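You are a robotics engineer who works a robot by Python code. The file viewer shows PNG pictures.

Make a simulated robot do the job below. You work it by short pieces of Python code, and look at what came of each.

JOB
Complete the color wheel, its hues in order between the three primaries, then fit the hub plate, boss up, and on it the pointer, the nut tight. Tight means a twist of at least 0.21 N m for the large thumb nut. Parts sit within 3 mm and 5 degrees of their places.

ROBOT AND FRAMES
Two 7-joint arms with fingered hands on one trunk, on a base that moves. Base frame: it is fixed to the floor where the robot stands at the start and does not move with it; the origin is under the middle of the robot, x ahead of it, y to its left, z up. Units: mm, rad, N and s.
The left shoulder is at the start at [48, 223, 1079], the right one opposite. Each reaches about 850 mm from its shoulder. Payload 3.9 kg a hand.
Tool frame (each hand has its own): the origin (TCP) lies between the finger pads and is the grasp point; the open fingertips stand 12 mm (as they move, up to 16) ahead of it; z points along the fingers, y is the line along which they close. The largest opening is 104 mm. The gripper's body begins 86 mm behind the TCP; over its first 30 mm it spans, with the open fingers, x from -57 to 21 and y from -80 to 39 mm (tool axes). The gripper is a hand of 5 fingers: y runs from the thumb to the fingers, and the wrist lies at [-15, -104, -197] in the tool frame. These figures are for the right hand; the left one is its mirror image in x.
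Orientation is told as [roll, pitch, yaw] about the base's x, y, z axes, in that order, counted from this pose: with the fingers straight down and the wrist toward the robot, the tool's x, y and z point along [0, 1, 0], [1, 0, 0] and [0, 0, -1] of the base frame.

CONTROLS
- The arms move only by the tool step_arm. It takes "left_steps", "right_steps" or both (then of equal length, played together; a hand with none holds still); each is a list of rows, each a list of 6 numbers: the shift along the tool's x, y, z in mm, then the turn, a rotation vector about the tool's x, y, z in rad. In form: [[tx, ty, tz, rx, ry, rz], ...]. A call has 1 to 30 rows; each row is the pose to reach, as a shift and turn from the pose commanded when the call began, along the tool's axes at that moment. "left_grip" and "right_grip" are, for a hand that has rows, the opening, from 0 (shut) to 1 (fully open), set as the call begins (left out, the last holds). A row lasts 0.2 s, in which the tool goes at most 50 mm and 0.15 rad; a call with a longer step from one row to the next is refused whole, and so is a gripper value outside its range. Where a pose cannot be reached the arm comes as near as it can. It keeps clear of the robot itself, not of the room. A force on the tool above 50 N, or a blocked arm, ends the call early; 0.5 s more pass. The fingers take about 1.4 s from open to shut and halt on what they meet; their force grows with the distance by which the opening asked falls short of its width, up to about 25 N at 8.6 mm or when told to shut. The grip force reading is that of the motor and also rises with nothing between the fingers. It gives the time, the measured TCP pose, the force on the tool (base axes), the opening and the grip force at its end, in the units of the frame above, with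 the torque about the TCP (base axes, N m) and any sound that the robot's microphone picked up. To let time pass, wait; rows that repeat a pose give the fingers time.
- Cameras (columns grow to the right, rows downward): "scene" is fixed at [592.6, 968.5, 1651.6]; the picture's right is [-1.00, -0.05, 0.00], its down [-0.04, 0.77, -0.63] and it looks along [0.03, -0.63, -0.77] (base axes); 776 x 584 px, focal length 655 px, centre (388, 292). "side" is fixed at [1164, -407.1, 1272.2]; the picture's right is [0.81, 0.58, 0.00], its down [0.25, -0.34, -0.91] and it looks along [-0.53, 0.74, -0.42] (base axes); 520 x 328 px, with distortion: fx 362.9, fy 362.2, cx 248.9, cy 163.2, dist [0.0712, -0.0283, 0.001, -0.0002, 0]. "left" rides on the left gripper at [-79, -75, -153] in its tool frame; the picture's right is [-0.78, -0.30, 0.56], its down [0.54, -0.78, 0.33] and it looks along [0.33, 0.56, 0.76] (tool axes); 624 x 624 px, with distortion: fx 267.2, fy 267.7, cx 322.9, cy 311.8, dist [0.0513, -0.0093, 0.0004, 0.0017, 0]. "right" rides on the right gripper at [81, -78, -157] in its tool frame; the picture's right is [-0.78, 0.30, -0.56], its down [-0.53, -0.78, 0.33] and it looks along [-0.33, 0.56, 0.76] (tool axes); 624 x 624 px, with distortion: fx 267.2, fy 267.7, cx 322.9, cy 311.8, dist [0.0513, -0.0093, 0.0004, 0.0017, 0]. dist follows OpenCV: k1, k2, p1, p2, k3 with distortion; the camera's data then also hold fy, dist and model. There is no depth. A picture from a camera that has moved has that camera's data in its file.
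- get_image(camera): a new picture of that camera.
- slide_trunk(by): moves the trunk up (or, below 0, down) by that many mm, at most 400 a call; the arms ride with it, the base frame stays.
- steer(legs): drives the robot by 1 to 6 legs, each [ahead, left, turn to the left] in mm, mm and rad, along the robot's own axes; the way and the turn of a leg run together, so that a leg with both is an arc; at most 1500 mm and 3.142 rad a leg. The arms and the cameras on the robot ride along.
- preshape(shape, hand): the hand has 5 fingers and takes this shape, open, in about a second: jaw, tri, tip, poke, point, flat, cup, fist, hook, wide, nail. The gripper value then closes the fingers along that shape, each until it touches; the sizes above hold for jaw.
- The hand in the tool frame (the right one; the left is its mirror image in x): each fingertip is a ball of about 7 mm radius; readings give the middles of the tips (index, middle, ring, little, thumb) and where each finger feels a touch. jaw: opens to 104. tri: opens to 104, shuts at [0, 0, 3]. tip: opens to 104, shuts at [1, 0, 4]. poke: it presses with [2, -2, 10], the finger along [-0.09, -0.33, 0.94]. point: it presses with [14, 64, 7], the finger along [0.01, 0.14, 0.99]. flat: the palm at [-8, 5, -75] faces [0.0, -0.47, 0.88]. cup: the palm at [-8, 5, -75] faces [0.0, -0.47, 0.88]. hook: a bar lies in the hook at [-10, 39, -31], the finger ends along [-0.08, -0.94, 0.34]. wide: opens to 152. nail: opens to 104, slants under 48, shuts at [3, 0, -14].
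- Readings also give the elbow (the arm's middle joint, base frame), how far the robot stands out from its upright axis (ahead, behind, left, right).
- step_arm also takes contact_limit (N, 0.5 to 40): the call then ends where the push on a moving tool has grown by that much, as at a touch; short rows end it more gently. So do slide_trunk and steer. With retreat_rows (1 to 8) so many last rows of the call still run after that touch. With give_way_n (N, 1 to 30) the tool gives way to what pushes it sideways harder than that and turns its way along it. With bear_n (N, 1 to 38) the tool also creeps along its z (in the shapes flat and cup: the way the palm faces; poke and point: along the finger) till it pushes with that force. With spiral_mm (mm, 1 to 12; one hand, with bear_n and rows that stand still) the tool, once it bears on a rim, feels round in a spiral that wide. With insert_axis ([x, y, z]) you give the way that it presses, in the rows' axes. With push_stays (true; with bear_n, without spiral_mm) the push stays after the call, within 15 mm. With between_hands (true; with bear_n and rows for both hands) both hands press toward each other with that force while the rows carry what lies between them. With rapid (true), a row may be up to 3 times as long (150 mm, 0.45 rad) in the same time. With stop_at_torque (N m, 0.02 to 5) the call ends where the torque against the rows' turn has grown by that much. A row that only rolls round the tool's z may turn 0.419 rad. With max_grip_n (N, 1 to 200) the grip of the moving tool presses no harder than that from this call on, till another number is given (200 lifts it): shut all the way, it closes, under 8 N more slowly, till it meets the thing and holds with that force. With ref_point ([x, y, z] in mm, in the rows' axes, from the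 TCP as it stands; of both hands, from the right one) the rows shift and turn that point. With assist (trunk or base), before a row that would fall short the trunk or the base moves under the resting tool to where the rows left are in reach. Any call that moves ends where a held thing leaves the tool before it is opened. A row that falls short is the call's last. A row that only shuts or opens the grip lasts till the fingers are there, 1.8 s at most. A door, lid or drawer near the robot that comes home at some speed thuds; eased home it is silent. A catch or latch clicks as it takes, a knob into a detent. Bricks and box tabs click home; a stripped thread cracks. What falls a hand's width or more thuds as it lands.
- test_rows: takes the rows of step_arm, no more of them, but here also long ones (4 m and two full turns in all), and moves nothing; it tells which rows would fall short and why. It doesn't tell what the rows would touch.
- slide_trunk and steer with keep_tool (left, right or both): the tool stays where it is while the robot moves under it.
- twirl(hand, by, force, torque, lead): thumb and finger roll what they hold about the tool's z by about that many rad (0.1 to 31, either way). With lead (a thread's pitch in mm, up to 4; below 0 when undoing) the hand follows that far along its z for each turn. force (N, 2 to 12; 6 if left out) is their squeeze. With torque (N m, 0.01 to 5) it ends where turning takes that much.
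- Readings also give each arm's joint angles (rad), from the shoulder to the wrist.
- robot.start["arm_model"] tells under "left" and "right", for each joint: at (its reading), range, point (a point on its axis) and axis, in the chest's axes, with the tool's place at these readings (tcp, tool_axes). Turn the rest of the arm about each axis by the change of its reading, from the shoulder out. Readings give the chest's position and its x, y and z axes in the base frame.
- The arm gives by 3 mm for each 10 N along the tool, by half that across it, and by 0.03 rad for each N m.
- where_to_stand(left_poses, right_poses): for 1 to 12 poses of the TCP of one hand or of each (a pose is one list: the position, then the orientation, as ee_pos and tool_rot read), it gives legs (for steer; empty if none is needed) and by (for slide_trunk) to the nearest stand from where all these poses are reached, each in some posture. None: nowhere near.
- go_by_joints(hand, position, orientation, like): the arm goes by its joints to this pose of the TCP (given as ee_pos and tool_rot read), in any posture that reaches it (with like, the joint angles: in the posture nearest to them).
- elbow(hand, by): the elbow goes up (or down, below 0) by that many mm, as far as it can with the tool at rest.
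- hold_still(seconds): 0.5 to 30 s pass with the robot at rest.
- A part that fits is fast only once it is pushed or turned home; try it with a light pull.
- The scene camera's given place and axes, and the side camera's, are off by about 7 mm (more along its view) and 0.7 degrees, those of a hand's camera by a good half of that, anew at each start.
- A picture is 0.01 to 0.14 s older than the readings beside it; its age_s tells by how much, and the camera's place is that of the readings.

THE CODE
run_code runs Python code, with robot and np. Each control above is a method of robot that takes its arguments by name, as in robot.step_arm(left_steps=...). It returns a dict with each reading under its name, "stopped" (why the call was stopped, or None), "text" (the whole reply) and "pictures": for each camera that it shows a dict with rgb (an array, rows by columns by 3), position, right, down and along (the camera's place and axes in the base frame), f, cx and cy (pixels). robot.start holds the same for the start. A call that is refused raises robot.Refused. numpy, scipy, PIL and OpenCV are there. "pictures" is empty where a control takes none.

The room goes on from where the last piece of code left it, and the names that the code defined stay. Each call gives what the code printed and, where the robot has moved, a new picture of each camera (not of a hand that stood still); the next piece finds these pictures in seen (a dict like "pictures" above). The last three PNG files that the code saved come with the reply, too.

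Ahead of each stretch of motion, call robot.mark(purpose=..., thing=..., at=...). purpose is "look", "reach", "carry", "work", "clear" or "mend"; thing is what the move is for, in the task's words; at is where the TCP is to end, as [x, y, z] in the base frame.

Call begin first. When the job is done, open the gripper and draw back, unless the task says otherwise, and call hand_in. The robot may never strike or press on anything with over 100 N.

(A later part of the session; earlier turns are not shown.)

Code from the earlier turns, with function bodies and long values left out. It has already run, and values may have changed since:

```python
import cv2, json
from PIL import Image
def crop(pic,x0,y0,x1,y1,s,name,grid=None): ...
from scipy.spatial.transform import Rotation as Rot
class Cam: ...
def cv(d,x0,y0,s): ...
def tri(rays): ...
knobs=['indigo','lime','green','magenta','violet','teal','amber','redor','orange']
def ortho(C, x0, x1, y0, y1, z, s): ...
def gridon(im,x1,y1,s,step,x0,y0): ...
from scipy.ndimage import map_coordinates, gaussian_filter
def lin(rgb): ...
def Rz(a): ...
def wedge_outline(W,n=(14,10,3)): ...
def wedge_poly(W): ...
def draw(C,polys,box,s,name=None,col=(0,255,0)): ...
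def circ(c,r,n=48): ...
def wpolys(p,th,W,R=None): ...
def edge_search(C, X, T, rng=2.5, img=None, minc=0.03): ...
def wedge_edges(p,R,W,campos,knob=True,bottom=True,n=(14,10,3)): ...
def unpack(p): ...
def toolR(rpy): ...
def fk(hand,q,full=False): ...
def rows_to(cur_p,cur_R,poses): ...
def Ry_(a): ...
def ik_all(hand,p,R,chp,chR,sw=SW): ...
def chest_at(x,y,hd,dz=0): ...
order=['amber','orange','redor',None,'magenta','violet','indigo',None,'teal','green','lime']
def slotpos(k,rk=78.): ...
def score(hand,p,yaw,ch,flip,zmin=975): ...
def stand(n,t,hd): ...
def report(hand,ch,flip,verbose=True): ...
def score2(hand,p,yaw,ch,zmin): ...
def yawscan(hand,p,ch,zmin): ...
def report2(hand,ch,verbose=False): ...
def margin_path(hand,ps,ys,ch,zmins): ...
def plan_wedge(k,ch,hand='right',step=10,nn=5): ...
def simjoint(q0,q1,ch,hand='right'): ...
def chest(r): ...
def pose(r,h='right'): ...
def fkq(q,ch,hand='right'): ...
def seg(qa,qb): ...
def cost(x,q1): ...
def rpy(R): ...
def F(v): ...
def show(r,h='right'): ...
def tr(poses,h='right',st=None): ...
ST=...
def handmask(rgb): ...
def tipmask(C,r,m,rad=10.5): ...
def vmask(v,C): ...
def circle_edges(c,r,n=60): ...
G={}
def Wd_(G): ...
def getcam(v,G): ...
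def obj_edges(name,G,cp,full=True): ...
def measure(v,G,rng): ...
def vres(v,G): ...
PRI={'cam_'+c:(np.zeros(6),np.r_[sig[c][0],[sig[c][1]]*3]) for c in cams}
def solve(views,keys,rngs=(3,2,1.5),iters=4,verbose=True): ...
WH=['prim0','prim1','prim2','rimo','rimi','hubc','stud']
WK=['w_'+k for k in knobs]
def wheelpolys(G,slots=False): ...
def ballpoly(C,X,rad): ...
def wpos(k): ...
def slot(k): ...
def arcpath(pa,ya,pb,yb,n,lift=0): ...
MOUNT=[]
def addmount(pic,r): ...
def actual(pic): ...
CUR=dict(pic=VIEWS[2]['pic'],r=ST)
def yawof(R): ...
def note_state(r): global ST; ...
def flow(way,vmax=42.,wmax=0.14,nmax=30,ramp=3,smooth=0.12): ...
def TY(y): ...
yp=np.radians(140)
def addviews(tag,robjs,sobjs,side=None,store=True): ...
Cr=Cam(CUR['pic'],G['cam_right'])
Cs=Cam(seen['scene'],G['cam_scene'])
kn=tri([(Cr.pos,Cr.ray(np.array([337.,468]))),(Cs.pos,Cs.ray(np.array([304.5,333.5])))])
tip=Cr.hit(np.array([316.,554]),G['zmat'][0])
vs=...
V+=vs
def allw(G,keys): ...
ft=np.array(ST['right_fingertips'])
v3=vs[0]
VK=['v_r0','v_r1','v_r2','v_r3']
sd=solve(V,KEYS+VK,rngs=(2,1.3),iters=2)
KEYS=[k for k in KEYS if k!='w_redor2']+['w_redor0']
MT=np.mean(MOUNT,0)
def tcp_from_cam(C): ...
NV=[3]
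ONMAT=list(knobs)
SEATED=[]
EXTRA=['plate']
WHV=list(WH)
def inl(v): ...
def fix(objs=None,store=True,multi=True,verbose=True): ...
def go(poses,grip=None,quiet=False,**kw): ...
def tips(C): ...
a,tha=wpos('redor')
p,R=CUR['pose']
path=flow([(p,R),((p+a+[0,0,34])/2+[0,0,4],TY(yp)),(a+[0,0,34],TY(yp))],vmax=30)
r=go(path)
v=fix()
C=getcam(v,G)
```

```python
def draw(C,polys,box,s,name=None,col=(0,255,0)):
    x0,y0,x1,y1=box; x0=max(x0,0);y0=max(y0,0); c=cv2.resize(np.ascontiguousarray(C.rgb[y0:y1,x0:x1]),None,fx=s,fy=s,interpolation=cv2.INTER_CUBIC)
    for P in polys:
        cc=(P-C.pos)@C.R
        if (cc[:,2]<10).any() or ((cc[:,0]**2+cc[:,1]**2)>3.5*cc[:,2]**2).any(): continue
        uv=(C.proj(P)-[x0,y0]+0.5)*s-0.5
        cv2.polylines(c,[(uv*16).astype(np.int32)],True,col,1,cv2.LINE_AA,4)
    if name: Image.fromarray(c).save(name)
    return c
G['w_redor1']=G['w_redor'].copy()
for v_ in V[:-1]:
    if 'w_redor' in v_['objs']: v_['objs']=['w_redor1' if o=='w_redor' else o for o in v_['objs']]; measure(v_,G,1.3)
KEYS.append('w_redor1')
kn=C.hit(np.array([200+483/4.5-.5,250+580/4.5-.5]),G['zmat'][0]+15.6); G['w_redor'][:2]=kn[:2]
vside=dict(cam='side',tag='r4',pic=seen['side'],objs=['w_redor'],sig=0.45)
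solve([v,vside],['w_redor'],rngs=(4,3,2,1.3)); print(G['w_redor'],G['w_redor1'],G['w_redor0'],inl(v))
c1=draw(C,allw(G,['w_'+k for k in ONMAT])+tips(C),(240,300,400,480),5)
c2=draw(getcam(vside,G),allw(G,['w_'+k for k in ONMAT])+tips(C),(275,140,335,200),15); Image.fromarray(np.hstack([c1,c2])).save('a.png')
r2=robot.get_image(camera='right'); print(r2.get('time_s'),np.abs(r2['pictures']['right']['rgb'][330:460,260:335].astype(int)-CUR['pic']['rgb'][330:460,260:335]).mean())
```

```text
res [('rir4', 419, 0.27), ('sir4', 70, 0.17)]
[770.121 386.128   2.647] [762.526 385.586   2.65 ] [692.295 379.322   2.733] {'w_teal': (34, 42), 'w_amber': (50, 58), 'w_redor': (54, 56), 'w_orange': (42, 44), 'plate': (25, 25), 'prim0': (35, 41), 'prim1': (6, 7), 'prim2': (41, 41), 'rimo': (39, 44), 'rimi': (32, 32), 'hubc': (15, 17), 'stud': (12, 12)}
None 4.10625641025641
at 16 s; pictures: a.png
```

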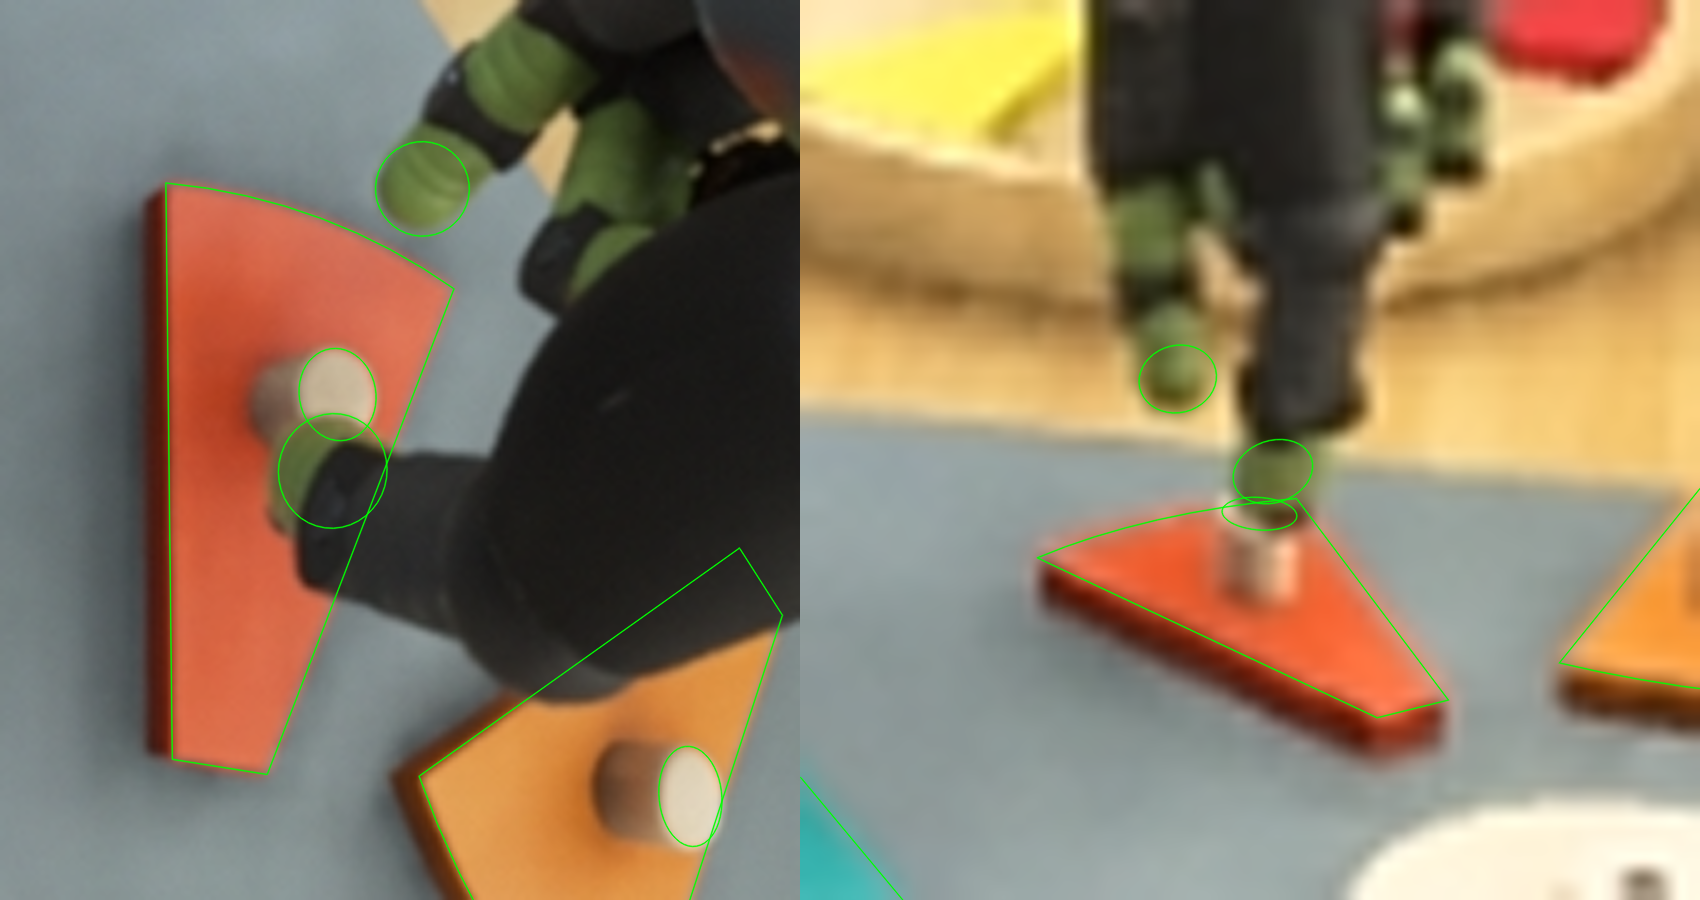

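```python
a,tha=wpos('redor'); p,R=CUR['pose']; yp=np.radians(134)
robot.mark(purpose="reach",thing="red-orange wedge",at=F(a+[0,0,13.5]))
path=[(p+(a+[0,0,30]-p)*0.5,TY((yawof(R)+yp)/2)),(a+[0,0,28],TY(yp)),(a+[0,0,21],TY(yp)),(a+[0,0,16],TY(yp)),(a+[0,0,13.5],TY(yp))]
r=go(path,contact_limit=4); v=fix(multi=False); C=getcam(v,G); print(a, CUR['pose'][0]-a)
c1=draw(C,allw(G,['w_'+k for k in ONMAT])+tips(C),(250,280,410,460),5)
Cd=Cam(robot.get_image(camera='side')['pictures']['side'],G['cam_side'])
c2=draw(Cd,tips(Cd),(275,140,335,200),15); Image.fromarray(np.hstack([c1,c2])).save('a.png')
```

```text
stopped: None | t 17.7 pos [772.1, 386.3, 831.2] rot [-0.002, -0.001, 2.338] F [0.6, -0.8, 0.3] M [0.0, -0.03, 0.01] gap 31.7 ff 0.1
   q [1.778, 0.941, -1.979, 0.78, 2.498, -1.48, -1.806] elbow [603.3, 163.4, 1087.2] chest [86.3, 298.0, 1083.2]
   >> right joints allow a turn about the tool's z of: [4.538, -0.524]
fix r5 [ 0.076 -0.464 -0.038 -0.001  0.002  0.001] tcp [771.45 386.35 831.63] [-0.004 -0.002  2.337] {'w_teal': (31, 39), 'w_amber': (40, 43), 'w_redor': (54, 57), 'w_orange': (29, 30), 'plate': (26, 26), 'prim0': (38, 41), 'prim1': (37, 38), 'prim2': (40, 41), 'rimo': (42, 51), 'rimi': (32, 33), 'hubc': (16, 19), 'stud': (12, 12)}
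[770.121 386.128 818.029] [ 1.328  0.219 13.601]
at 18 s; pictures: scene, right, side, a.png
```

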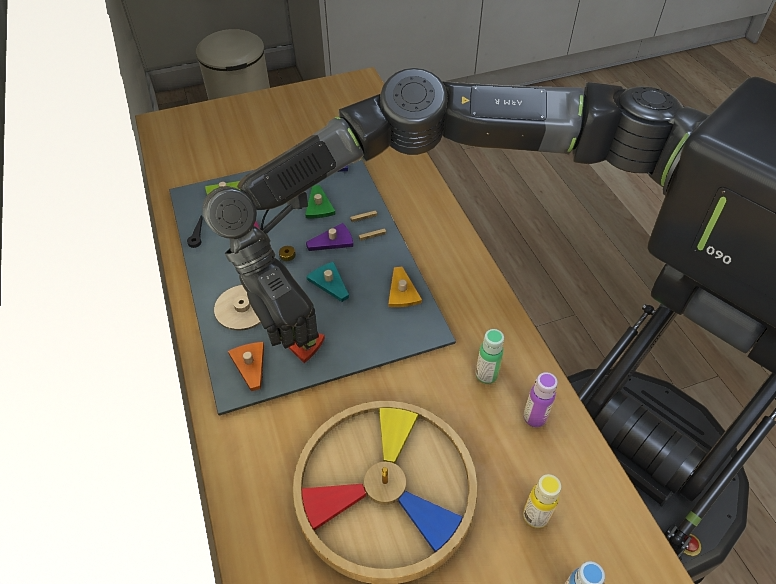

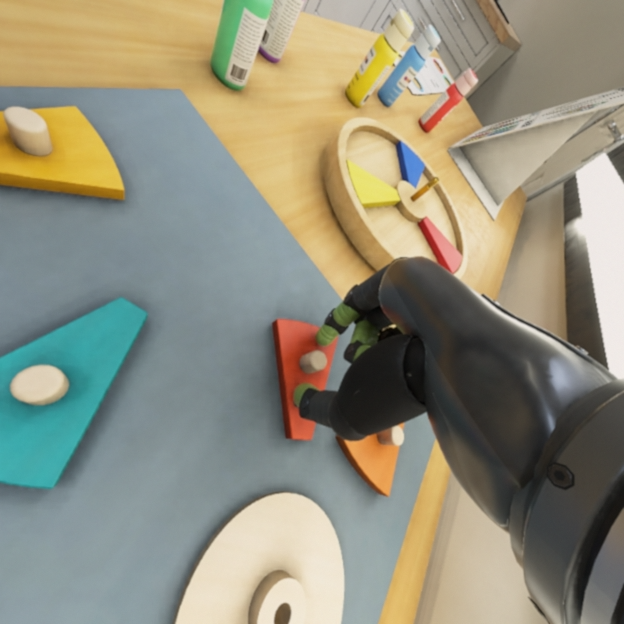

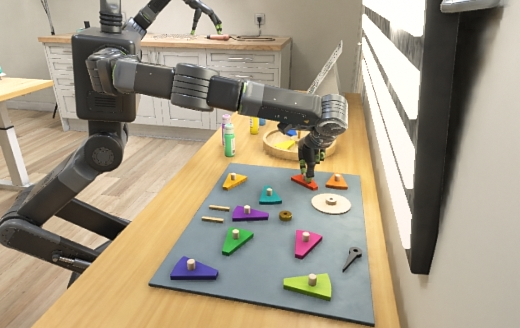

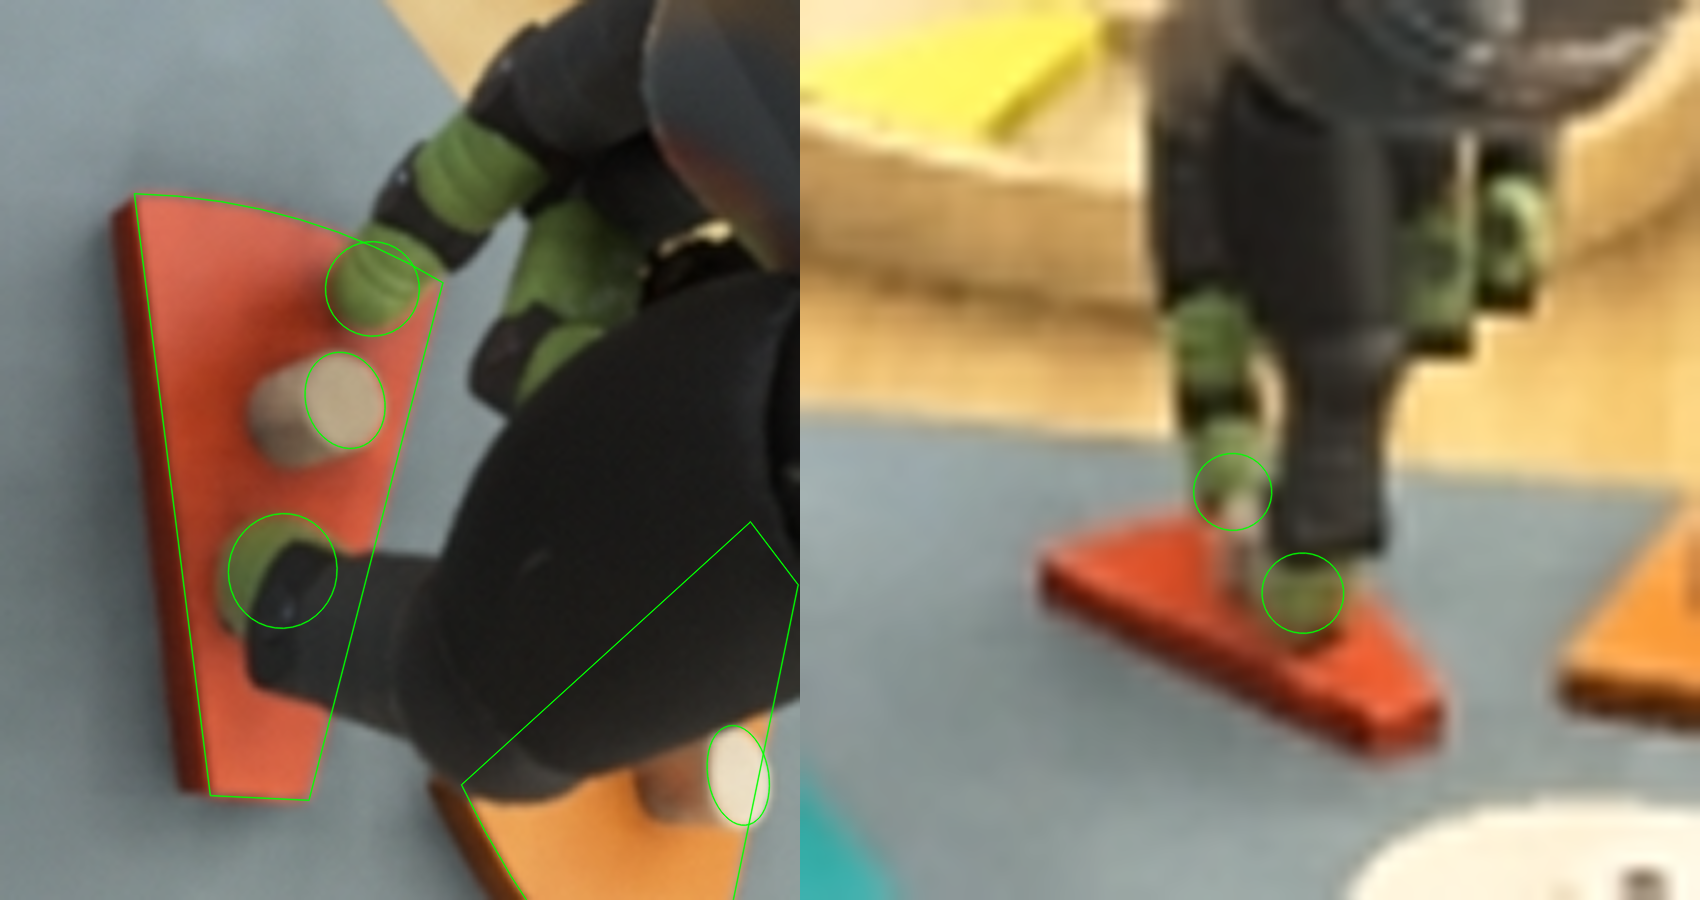

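```python
r=go([(a+[0,0,13.0],TY(yp))],grip=0,max_grip_n=10); print(r['right_fingertips'])
def others(k): return ['w_'+j for j in ONMAT if j!=k]+['s_'+j for j in SEATED]+EXTRA+WHV
v=fix(objs=others('redor'),multi=False); C=getcam(v,G); print(CUR['pose'][0]-a)
c1=draw(C,allw(G,['w_'+k for k in ONMAT])+tips(C),(250,280,410,460),5)
Cd=Cam(robot.get_image(camera='side')['pictures']['side'],G['cam_side'])
c2=draw(Cd,tips(Cd),(275,140,335,200),15); Image.fromarray(np.hstack([c1,c2])).save('a.png')
```

```text
stopped: None | t 18.3 pos [769.9, 386.3, 830.8] rot [-0.004, -0.001, 2.338] F [0.9, 0.2, -0.2] M [-0.02, 0.02, -0.01] gap 22.8 ff 0.1
   q [1.78, 0.948, -1.979, 0.796, 2.494, -1.473, -1.801] elbow [601.9, 159.1, 1088.1] chest [86.0, 297.9, 1083.2]
   >> right_touch: [[3.1, 19.9, 11.2], -, -, -, -]
   >> right joints allow a turn about the tool's z of: [4.538, -0.524]
[[0.4, 17.9, 4.1], [-9.2, -4.0, -47.4], [-24.2, -6.9, -55.1], [-36.4, -8.1, -61.8], [0.0, -18.0, 3.2]]
fix r6 [-0.298 -1.764 -1.144  0.002  0.001  0.   ] tcp [769.94 386.22 830.97] [-0.004 -0.002  2.338] {'w_teal': (11, 14), 'w_amber': (32, 38), 'w_orange': (27, 30), 'plate': (25, 25), 'prim0': (40, 41), 'prim1': (37, 38), 'prim2': (40, 41), 'rimo': (40, 51), 'rimi': (32, 32), 'hubc': (15, 17), 'stud': (12, 12)}
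[-0.181  0.088 12.938]
at 18 s; pictures: scene, right, side, a.png
```

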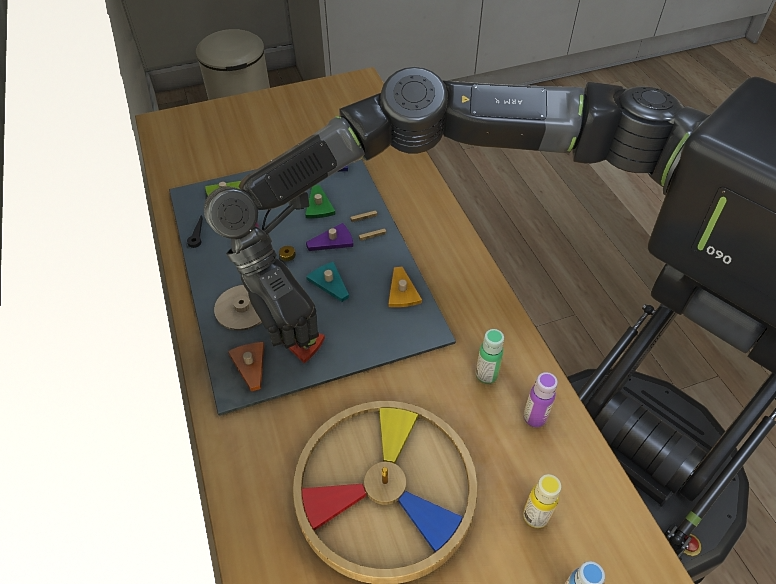

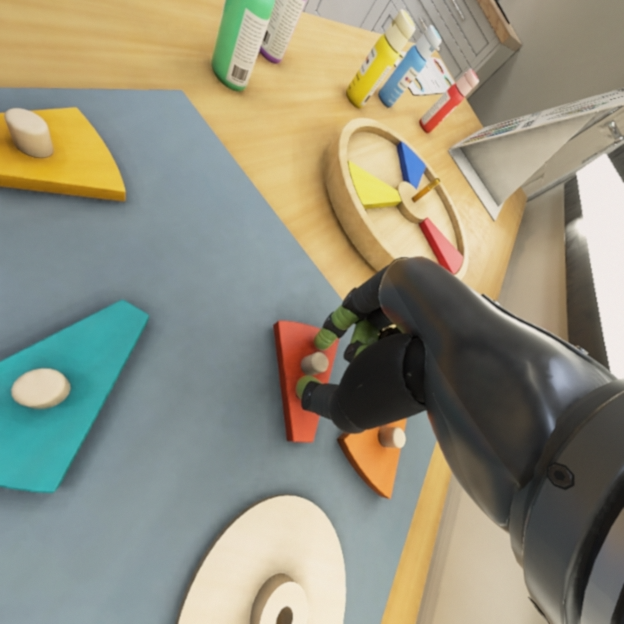

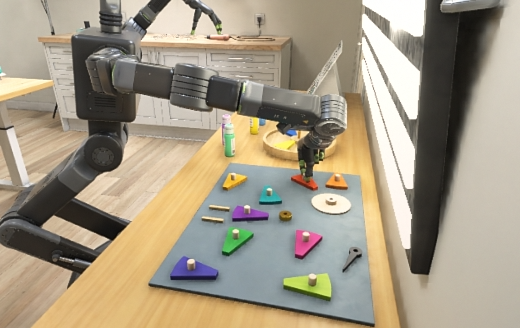

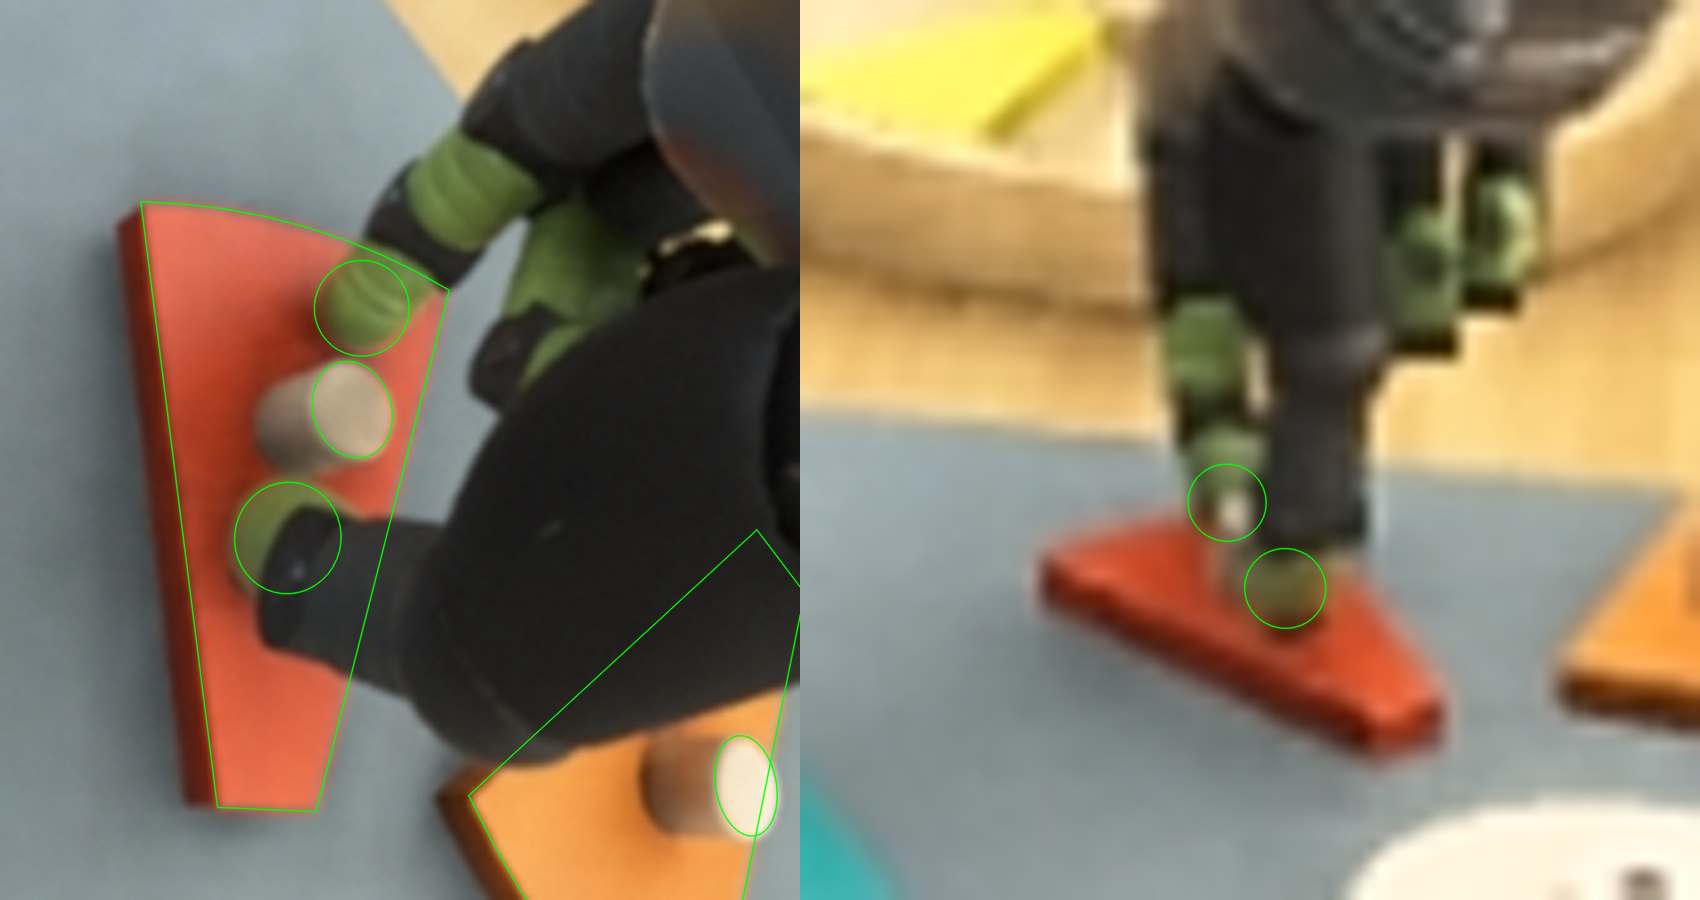

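```python
r=robot.step_arm(right_steps=[[0,0,0,0,0,0]],right_grip=0.0); note_state(r); show(r); print(r['right_fingertips'])
_oe=obj_edges
def obj_edges(name,G,cp,full=True):
    if name.startswith('h_'):
        x=G[name]; return wedge_edges(x[:3],Rot.from_rotvec([x[3],x[4],0]).as_matrix()@Rz(x[5]),Wd_(G),cp,knob=True,n=(22,16,5))
    return _oe(name,G,cp,full)
def hR(x): return Rot.from_rotvec([x[3],x[4],0]).as_matrix()@Rz(x[5])
def hvec(p,R):
    z=R[:,2]; ax=np.cross([0,0,1.],z); s=np.linalg.norm(ax); rv=ax/(s+1e-12)*np.arcsin(s); Q=Rot.from_rotvec(rv).as_matrix().T@R
    return np.r_[p,rv[:2],np.arctan2(Q[1,0],Q[0,0])]
def held_fit(views,p,R,sg=(1.5,1.5,1.0,0.05,0.05,0.1),rngs=(4,3,2,1.3,1.3),multi=True):
    key='h_'+views[0]['tag']; x0=hvec(p,R); PRI[key]=(x0.copy(),np.array(sg,float)); vv=[]
    for v in views:
        w=dict(v); w['objs']=[key]; w.pop('M',None); vv.append(w)
    best=None
    for d in ([(0,0,0),(1.5,0,0),(-1.5,0,0),(0,1.5,0),(0,-1.5,0),(0,0,.06),(0,0,-.06)] if multi else [(0,0,0)]):
        G[key]=x0+[d[0],d[1],0,0,0,d[2]]; solve(vv,[key],rngs=rngs,iters=2,verbose=False); sc=sum(inl(w).get(key,(0,0))[0] for w in vv)
        if best is None or sc>best[0]: best=(sc,G[key].copy())
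    G[key]=best[1]; sd=solve(vv,[key],rngs=(1.3,),iters=2,verbose=False); x=G[key]
    print('held',x.round(3),'sd',sd[key].round(3),[inl(w).get(key) for w in vv]); CUR['hviews']=vv
    return x[:3].copy(),hR(x)
def inhand(pw,Rw):
    p,R=CUR['pose']; return R.T@(pw-p),R.T@Rw
def fromhand(ih):
    p,R=CUR['pose']; return p+R@ih[0],R@ih[1]
v=fix(objs=others('redor'),multi=False); C=getcam(v,G)
pw,Rw=held_fit([v],a,Rz(tha)); IH=inhand(pw,Rw); print(IH[0],pw-a,np.degrees(hvec(pw,Rw)[3:]-[0,0,tha]))
draw(C,wpolys(pw,0,Wd_(G),Rw)+tips(C),(250,280,410,460),6,'a.png');
```

```text
stopped: None | t 19.0 pos [770.7, 385.9, 830.1] rot [-0.004, -0.002, 2.338] F [-0.4, -0.1, 1.4] M [-0.01, -0.02, 0.03] gap 7.7 ff 9.3
   q [1.78, 0.948, -1.979, 0.796, 2.496, -1.475, -1.801] elbow [601.9, 159.1, 1088.1] chest [85.9, 298.0, 1083.2]
   >> left_mean force: [-0.14, 0.18, 0.02]
   >> right_mean force: [0.24, 0.11, 1.46]
   >> right_touch: [[0.8, 10.3, 8.1], -, -, -, [-0.5, -8.4, 3.7]]
   >> right joints allow a turn about the tool's z of: [4.538, -0.524]
[[1.0, 12.1, 5.1], [-9.2, -4.0, -47.4], [-24.9, -7.7, -54.9], [-36.4, -8.1, -61.8], [0.0, -13.5, 3.2]]
fix r7 [-0.309 -1.604 -1.067  0.002  0.001  0.001] tcp [769.8  386.28 831.45] [-0.004 -0.004  2.338] {'w_teal': (7, 11), 'w_amber': (31, 32), 'w_orange': (28, 31), 'plate': (24, 24), 'prim0': (38, 40), 'prim1': (35, 37), 'prim2': (40, 41), 'rimo': (34, 51), 'rimi': (33, 33), 'hubc': (13, 16), 'stud': (12, 12)}
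held [770.497 386.066 817.652   0.004   0.005   2.649] sd [0.091 0.151 0.276 0.008 0.011 0.006] [(68, 68)]
[-0.298 -0.68  13.8  ] [ 0.375 -0.062 -0.376] [0.23  0.269 0.13 ]
at 19 s; pictures: scene, right, side, a.png
```

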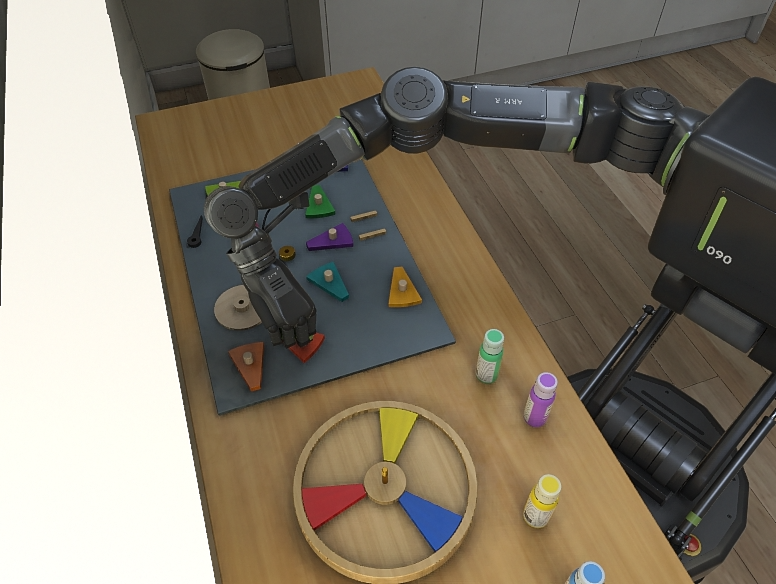

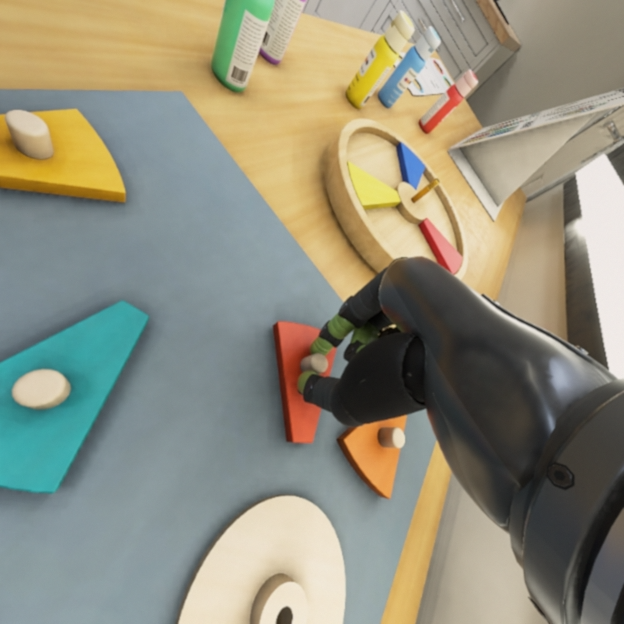

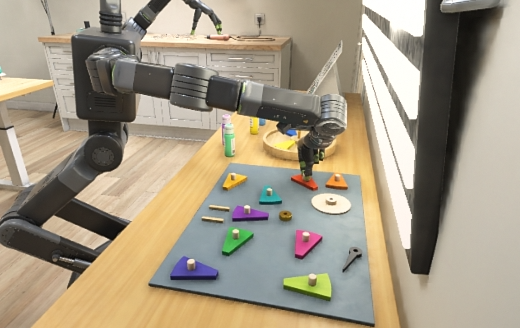

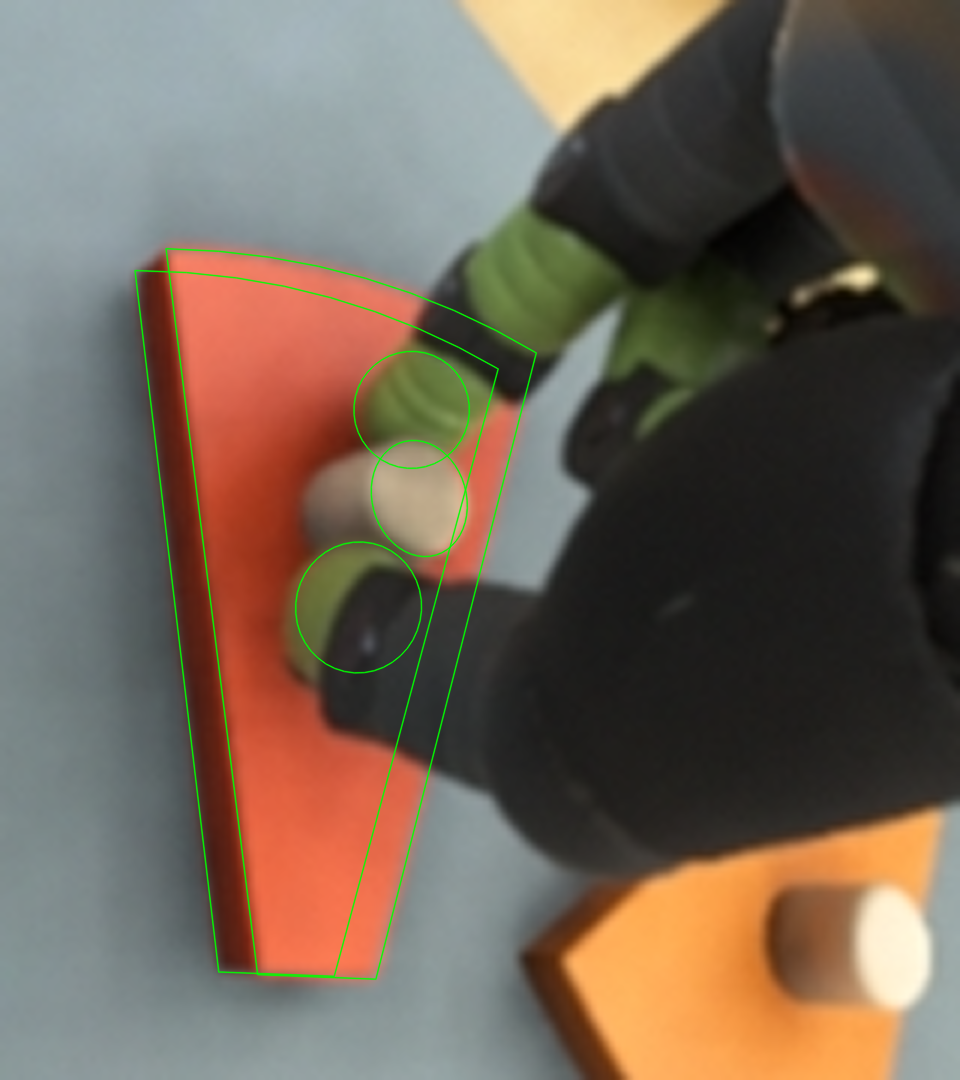

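```python
def slot(k,dr=0.,ds=0.):
    th=G['wheel'][3]+np.pi/6*(order.index(k)+1); return G['wheel'][:3]+Rz(th)@np.array([G['W'][4]+dr,ds,0]),th
def tool_for(pw,Rw,ih):
    R=Rw@ih[1].T; return pw-R@ih[0],R
def carry_path(pt,Rt,dyaw,zc,up=22,down=14,vmax=42,wmax=0.145,ramp=2):
    p,R=CUR['pose']; y0=yawof(R); way=[(p,R),(p+[0,0,up],R)]
    A=p+[0,0,up]; B=pt+[0,0,down]; n=6
    Rend=Rz(-dyaw)@Rt
    for u in np.linspace(0,1,n+1)[1:]:
        q=A+(B-A)*u; q[2]+=max(0,zc-q[2])*min(1,np.sin(np.pi*u)*1.5)
        way.append((q,Rz(dyaw*u)@Rot.from_rotvec(u*Rot.from_matrix(Rend@R.T).as_rotvec()).as_matrix()@R))
    way.append((pt,Rt)); return flow(way,vmax=vmax,wmax=wmax,ramp=ramp)
b,thb=slot('redor'); d=(thb-tha)%(2*np.pi)-2*np.pi
IH0=(IH[0],CUR['pose'][1].T@Rz(hvec(pw,Rw)[5]))
pt,Rt=tool_for(b+[0,0,8.9+12],Rz(thb),IH0); path=carry_path(pt,Rt,d,888,down=6); print(len(path),pt,np.degrees(yawof(Rt)),tr(path))
robot.mark(purpose="carry",thing="red-orange wedge",at=F(tool_for(b,Rz(thb),IH0)[0]))
r=go(path)
v=fix(objs=others('redor')); C=getcam(v,G)
pw,Rw=held_fit([v],*fromhand(IH0),sg=(2,2,1.5,0.1,0.1,0.1)); IH=inhand(pw,Rw); print(IH[0],pw-b,np.degrees(hvec(pw,Rw)[3:]-[0,0,thb]))
draw(C,wpolys(pw,0,Wd_(G),Rw)+wheelpolys(G),(130,230,450,520),3.6,'a.png');
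```

```text
22 [701.182 607.157 866.31 ] -24.998470765560604 every row is in reach
stopped: None | t 24.6 pos [701.4, 606.0, 863.4] rot [-0.007, -0.01, -0.435] F [-0.6, -0.3, -0.4] M [0.01, 0.02, -0.01] gap 8.6 ff 10.6
   q [1.922, 0.333, -2.072, 1.077, 1.354, -1.56, 1.991] elbow [552.1, 344.9, 1133.5] chest [85.0, 300.5, 1078.8]
   >> right_touch: [[0.2, 7.0, 3.5], -, -, -, [-0.1, -7.4, 3.0]]
   >> right joints allow a turn about the tool's z of: [0.524, -2.793]
fix r8 [-0.081  0.723  0.616 -0.002  0.005 -0.001] tcp [701.62 605.95 863.95] [-0.011 -0.011 -0.435] {'w_lime': (51, 60), 'w_magenta': (51, 56), 'plate': (16, 16), 'prim0': (33, 41), 'prim1': (36, 41), 'prim2': (9, 10), 'rimo': (21, 29), 'rimi': (5, 13), 'hubc': (22, 22), 'stud': (12, 12)}
held [701.397 605.392 850.272   0.004  -0.007  -0.127] sd [0.083 0.172 0.293 0.009 0.012 0.007] [(57, 63)]
[-0.445 -0.119 13.682] [ 0.937 -1.713 18.663] [ 0.211 -0.396 -0.06 ]
at 25 s; pictures: scene, right, side, a.png
```

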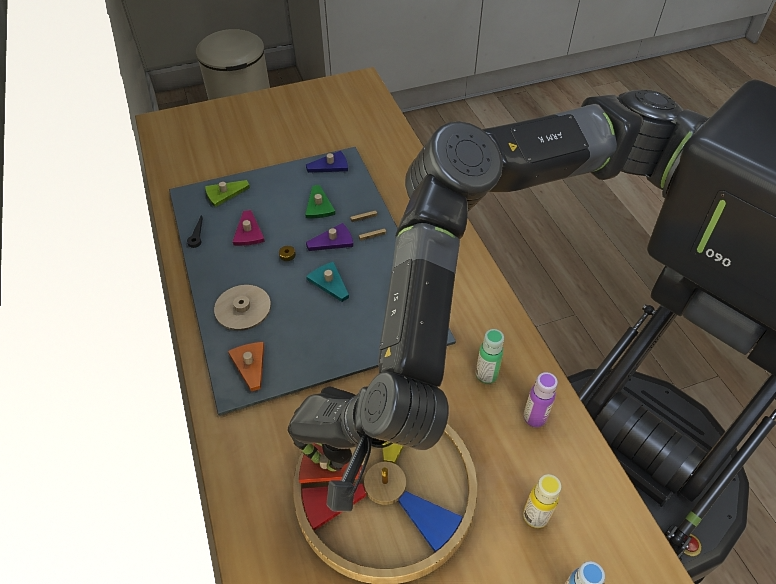

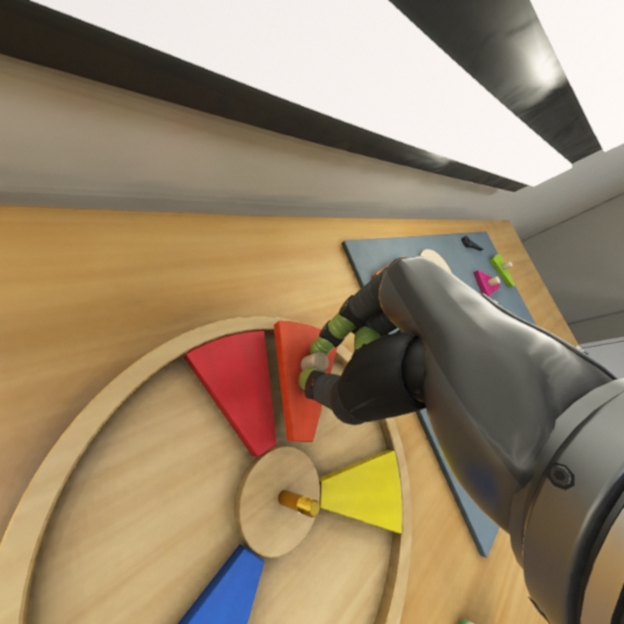

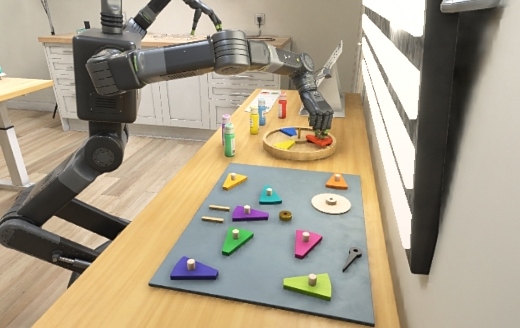

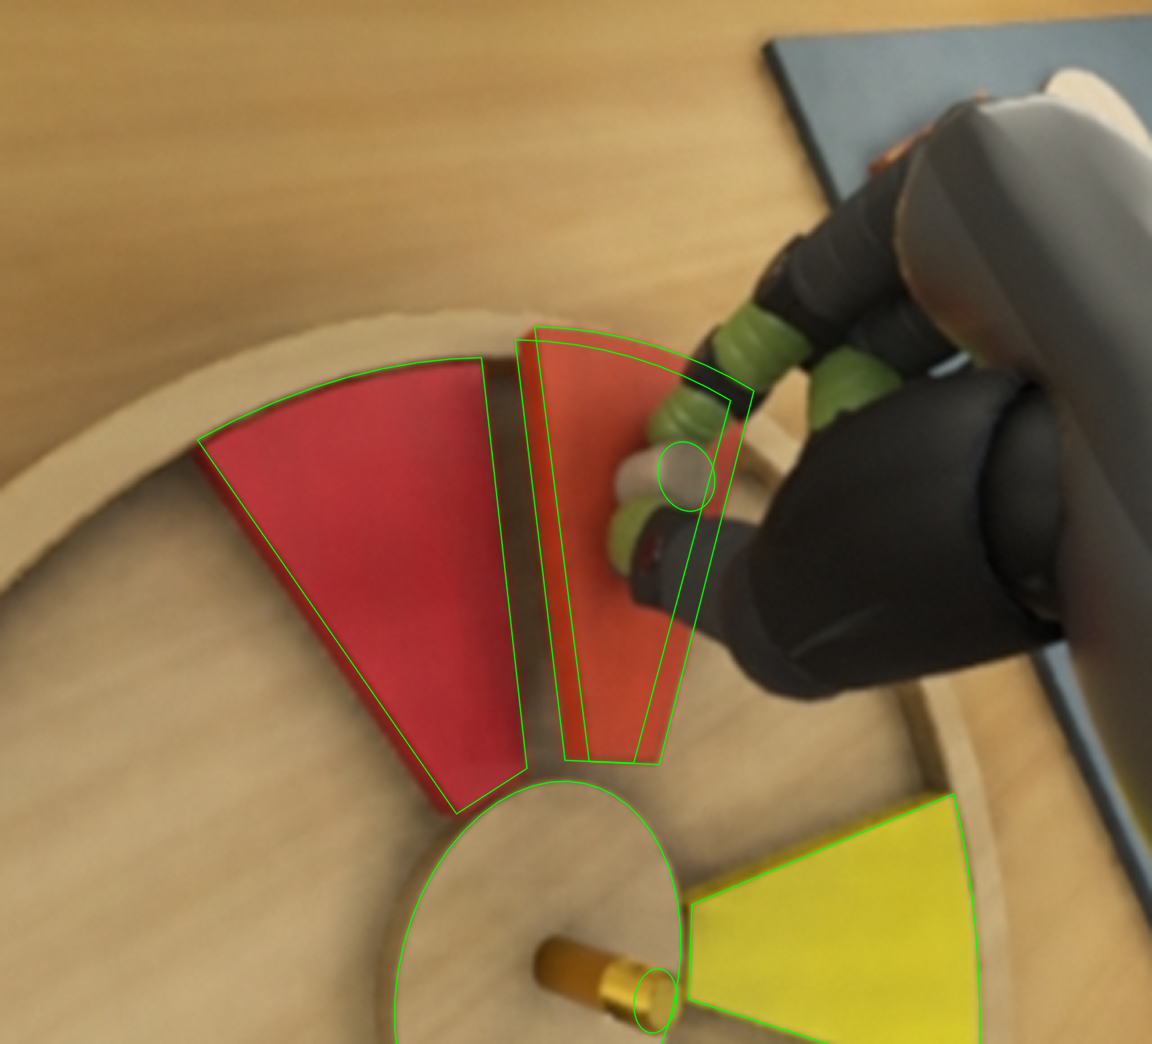

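```python
v['objs']=[o for o in v['objs'] if o!='plate']
sd=solve(V,KEYS+VK,rngs=(2,1.3),iters=2)
for k in KEYS+VK: print(k,G[k],sd[k])
C=getcam(v,G); CUR['pose']=tcp_from_cam(C)
def rect(C,c,th,xr,yr,z,s):
    xs=np.arange(xr[0],xr[1],1/s); ys=np.arange(yr[1],yr[0],-1/s); Xg,Yg=np.meshgrid(xs,ys)
    X=np.stack([Xg,Yg,0*Xg],-1)@Rz(th).T+[c[0],c[1],z]; uv=C.proj(X).astype(np.float32)
    return cv2.remap(np.ascontiguousarray(C.rgb),uv[...,0],uv[...,1],cv2.INTER_CUBIC)
im=rect(C,G['wheel'],G['wheel'][3]+2*np.pi/3,(-125,125),(-125,125),G['wheel'][2],5)
for rr in (G['wdim'][0],G['wdim'][1],G['wdim'][2]): 
    for t in np.arange(0,360,6): cv2.circle(im,(int(625+5*rr*np.cos(np.radians(t))),int(625+5*rr*np.sin(np.radians(t)))),1,(0,255,0),-1)
Image.fromarray(im).save('a.png')
# radial profiles
import matplotlib; matplotlib.use('Agg'); import matplotlib.pyplot as plt
fig,ax=plt.subplots(2,3,figsize=(15,9))
for i in range(3):
    for j,(ra,rb) in enumerate(((22,36),(104,126))):
        rs=np.arange(ra,rb,0.1)
        for da,st in ((0,'-'),(0.6,'--'),(-0.9,':')):
            ths=G['wheel'][3]+i*2*np.pi/3+da+np.linspace(-0.1,0.1,9)
            X=np.array([[G['wheel'][:3]+[r_*np.cos(t),r_*np.sin(t),0] for r_ in rs] for t in ths]); uv=C.proj(X)
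            for ch_,col in enumerate('rgb'): ax[j,i].plot(rs,map_coordinates(C.rgb[...,ch_].astype(float),[uv[...,1],uv[...,0]],order=3).mean(0),col+st)
        ax[j,i].grid(True)
plt.tight_layout(); plt.savefig('b.png',dpi=80)
```

```text
res [('scs0', 947, 0.19), ('sis0', 786, 0.16), ('les0', 792, 0.13), ('rir0', 652, 0.16), ('rir1', 345, 0.18), ('rir2', 456, 0.19), ('rir3', 236, 0.21), ('scr3', 596, 0.24), ('sir3', 624, 0.16), ('rir4', 420, 0.2), ('rir5', 435, 0.23), ('rir6', 371, 0.26), ('rir7', 371, 0.24), ('rir8', 284, 0.3)]
cam_scene [-1.576 -2.237 -7.042  0.    -0.008 -0.001] [1.132 1.395 2.567 0.    0.001 0.001]
cam_side [ 1.591  2.679  4.617  0.001 -0.009 -0.   ] [1.734 1.824 2.66  0.    0.002 0.001]
cam_left [ -1.337   5.683 -15.387  -0.001   0.003   0.002] [1.252 1.031 1.972 0.001 0.001 0.001]
cam_right [0.534 0.948 5.513 0.001 0.006 0.002] [1.195 0.898 1.636 0.001 0.001 0.002]
W [ 29.895 110.558   0.647   8.834  78.661   6.752  15.439] [0.086 0.266 0.013 0.04  0.192 0.021 0.06 ]
zmat [817.525] [1.967]
w_indigo [770.544 -45.59   -2.779] [1.025 1.346 0.003]
w_lime [964.455  47.797   0.54 ] [1.124 1.225 0.003]
w_green [779.36   72.899   1.802] [0.881 1.1   0.003]
w_magenta [898.966 148.416   1.793] [0.933 1.003 0.003]
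w_violet [742.934 161.33   -2.7  ] [0.761 0.922 0.003]
w_teal [739.043 258.949  -0.872] [0.668 0.754 0.002]
w_amber [613.652 274.139   1.768] [0.654 0.737 0.002]
w_redor [770.962 386.214   2.647] [0.626 0.62  0.002]
w_orange [842.628 429.679  -1.195] [0.698 0.639 0.002]
wheel [622.893 617.425 830.945  -1.697] [0.657 0.687 1.962 0.002]
wdim [121.497 110.493  27.736  -0.275   0.182  34.      3.758] [ 0.291  0.266  0.075  0.039  0.066 10.     0.038]
plate [875.459 320.974  46.029  -4.593] [0.776 0.734 0.114 0.086]
w_redor0 [692.948 379.47    2.733] [0.588 0.608 0.003]
w_redor1 [763.542 385.7     2.65 ] [0.621 0.618 0.003]
v_r0 [ 0.692 -1.643  0.254 -0.001  0.002  0.001] [1.347 1.169 0.894 0.001 0.001 0.001]
v_r1 [-0.269  1.871  1.649  0.001  0.003  0.   ] [0.928 1.145 1.067 0.002 0.001 0.001]
v_r2 [ 0.094 -0.043 -0.088 -0.    -0.002  0.   ] [0.627 0.593 0.591 0.001 0.001 0.001]
v_r3 [ 0.67   1.804  0.233  0.001 -0.001 -0.   ] [0.598 0.632 0.568 0.002 0.002 0.001]
v_r4 [-0.145  0.507 -0.258  0.001 -0.001  0.001] [0.564 0.584 0.546 0.001 0.001 0.001]
v_r5 [ 0.456  0.603  0.402 -0.     0.     0.001] [0.555 0.581 0.548 0.001 0.001 0.001]
v_r6 [-0.027 -1.088 -0.814  0.001 -0.     0.   ] [0.555 0.58  0.548 0.001 0.001 0.001]
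v_r7 [-0.026 -1.003 -0.857  0.001  0.     0.   ] [0.555 0.58  0.548 0.001 0.001 0.001]
v_r8 [-0.615  0.397  0.921 -0.002  0.004 -0.001] [0.897 0.98  0.77  0.001 0.001 0.001]
Traceback (most recent call last):
  File "code35", line 15, in <module>
    import matplotlib; matplotlib.use('Agg'); import matplotlib.pyplot as plt
    ^^^^^^^^^^^^^^^^^
ModuleNotFoundError: No module named 'matplotlib'
at 25 s; pictures: a.png
```

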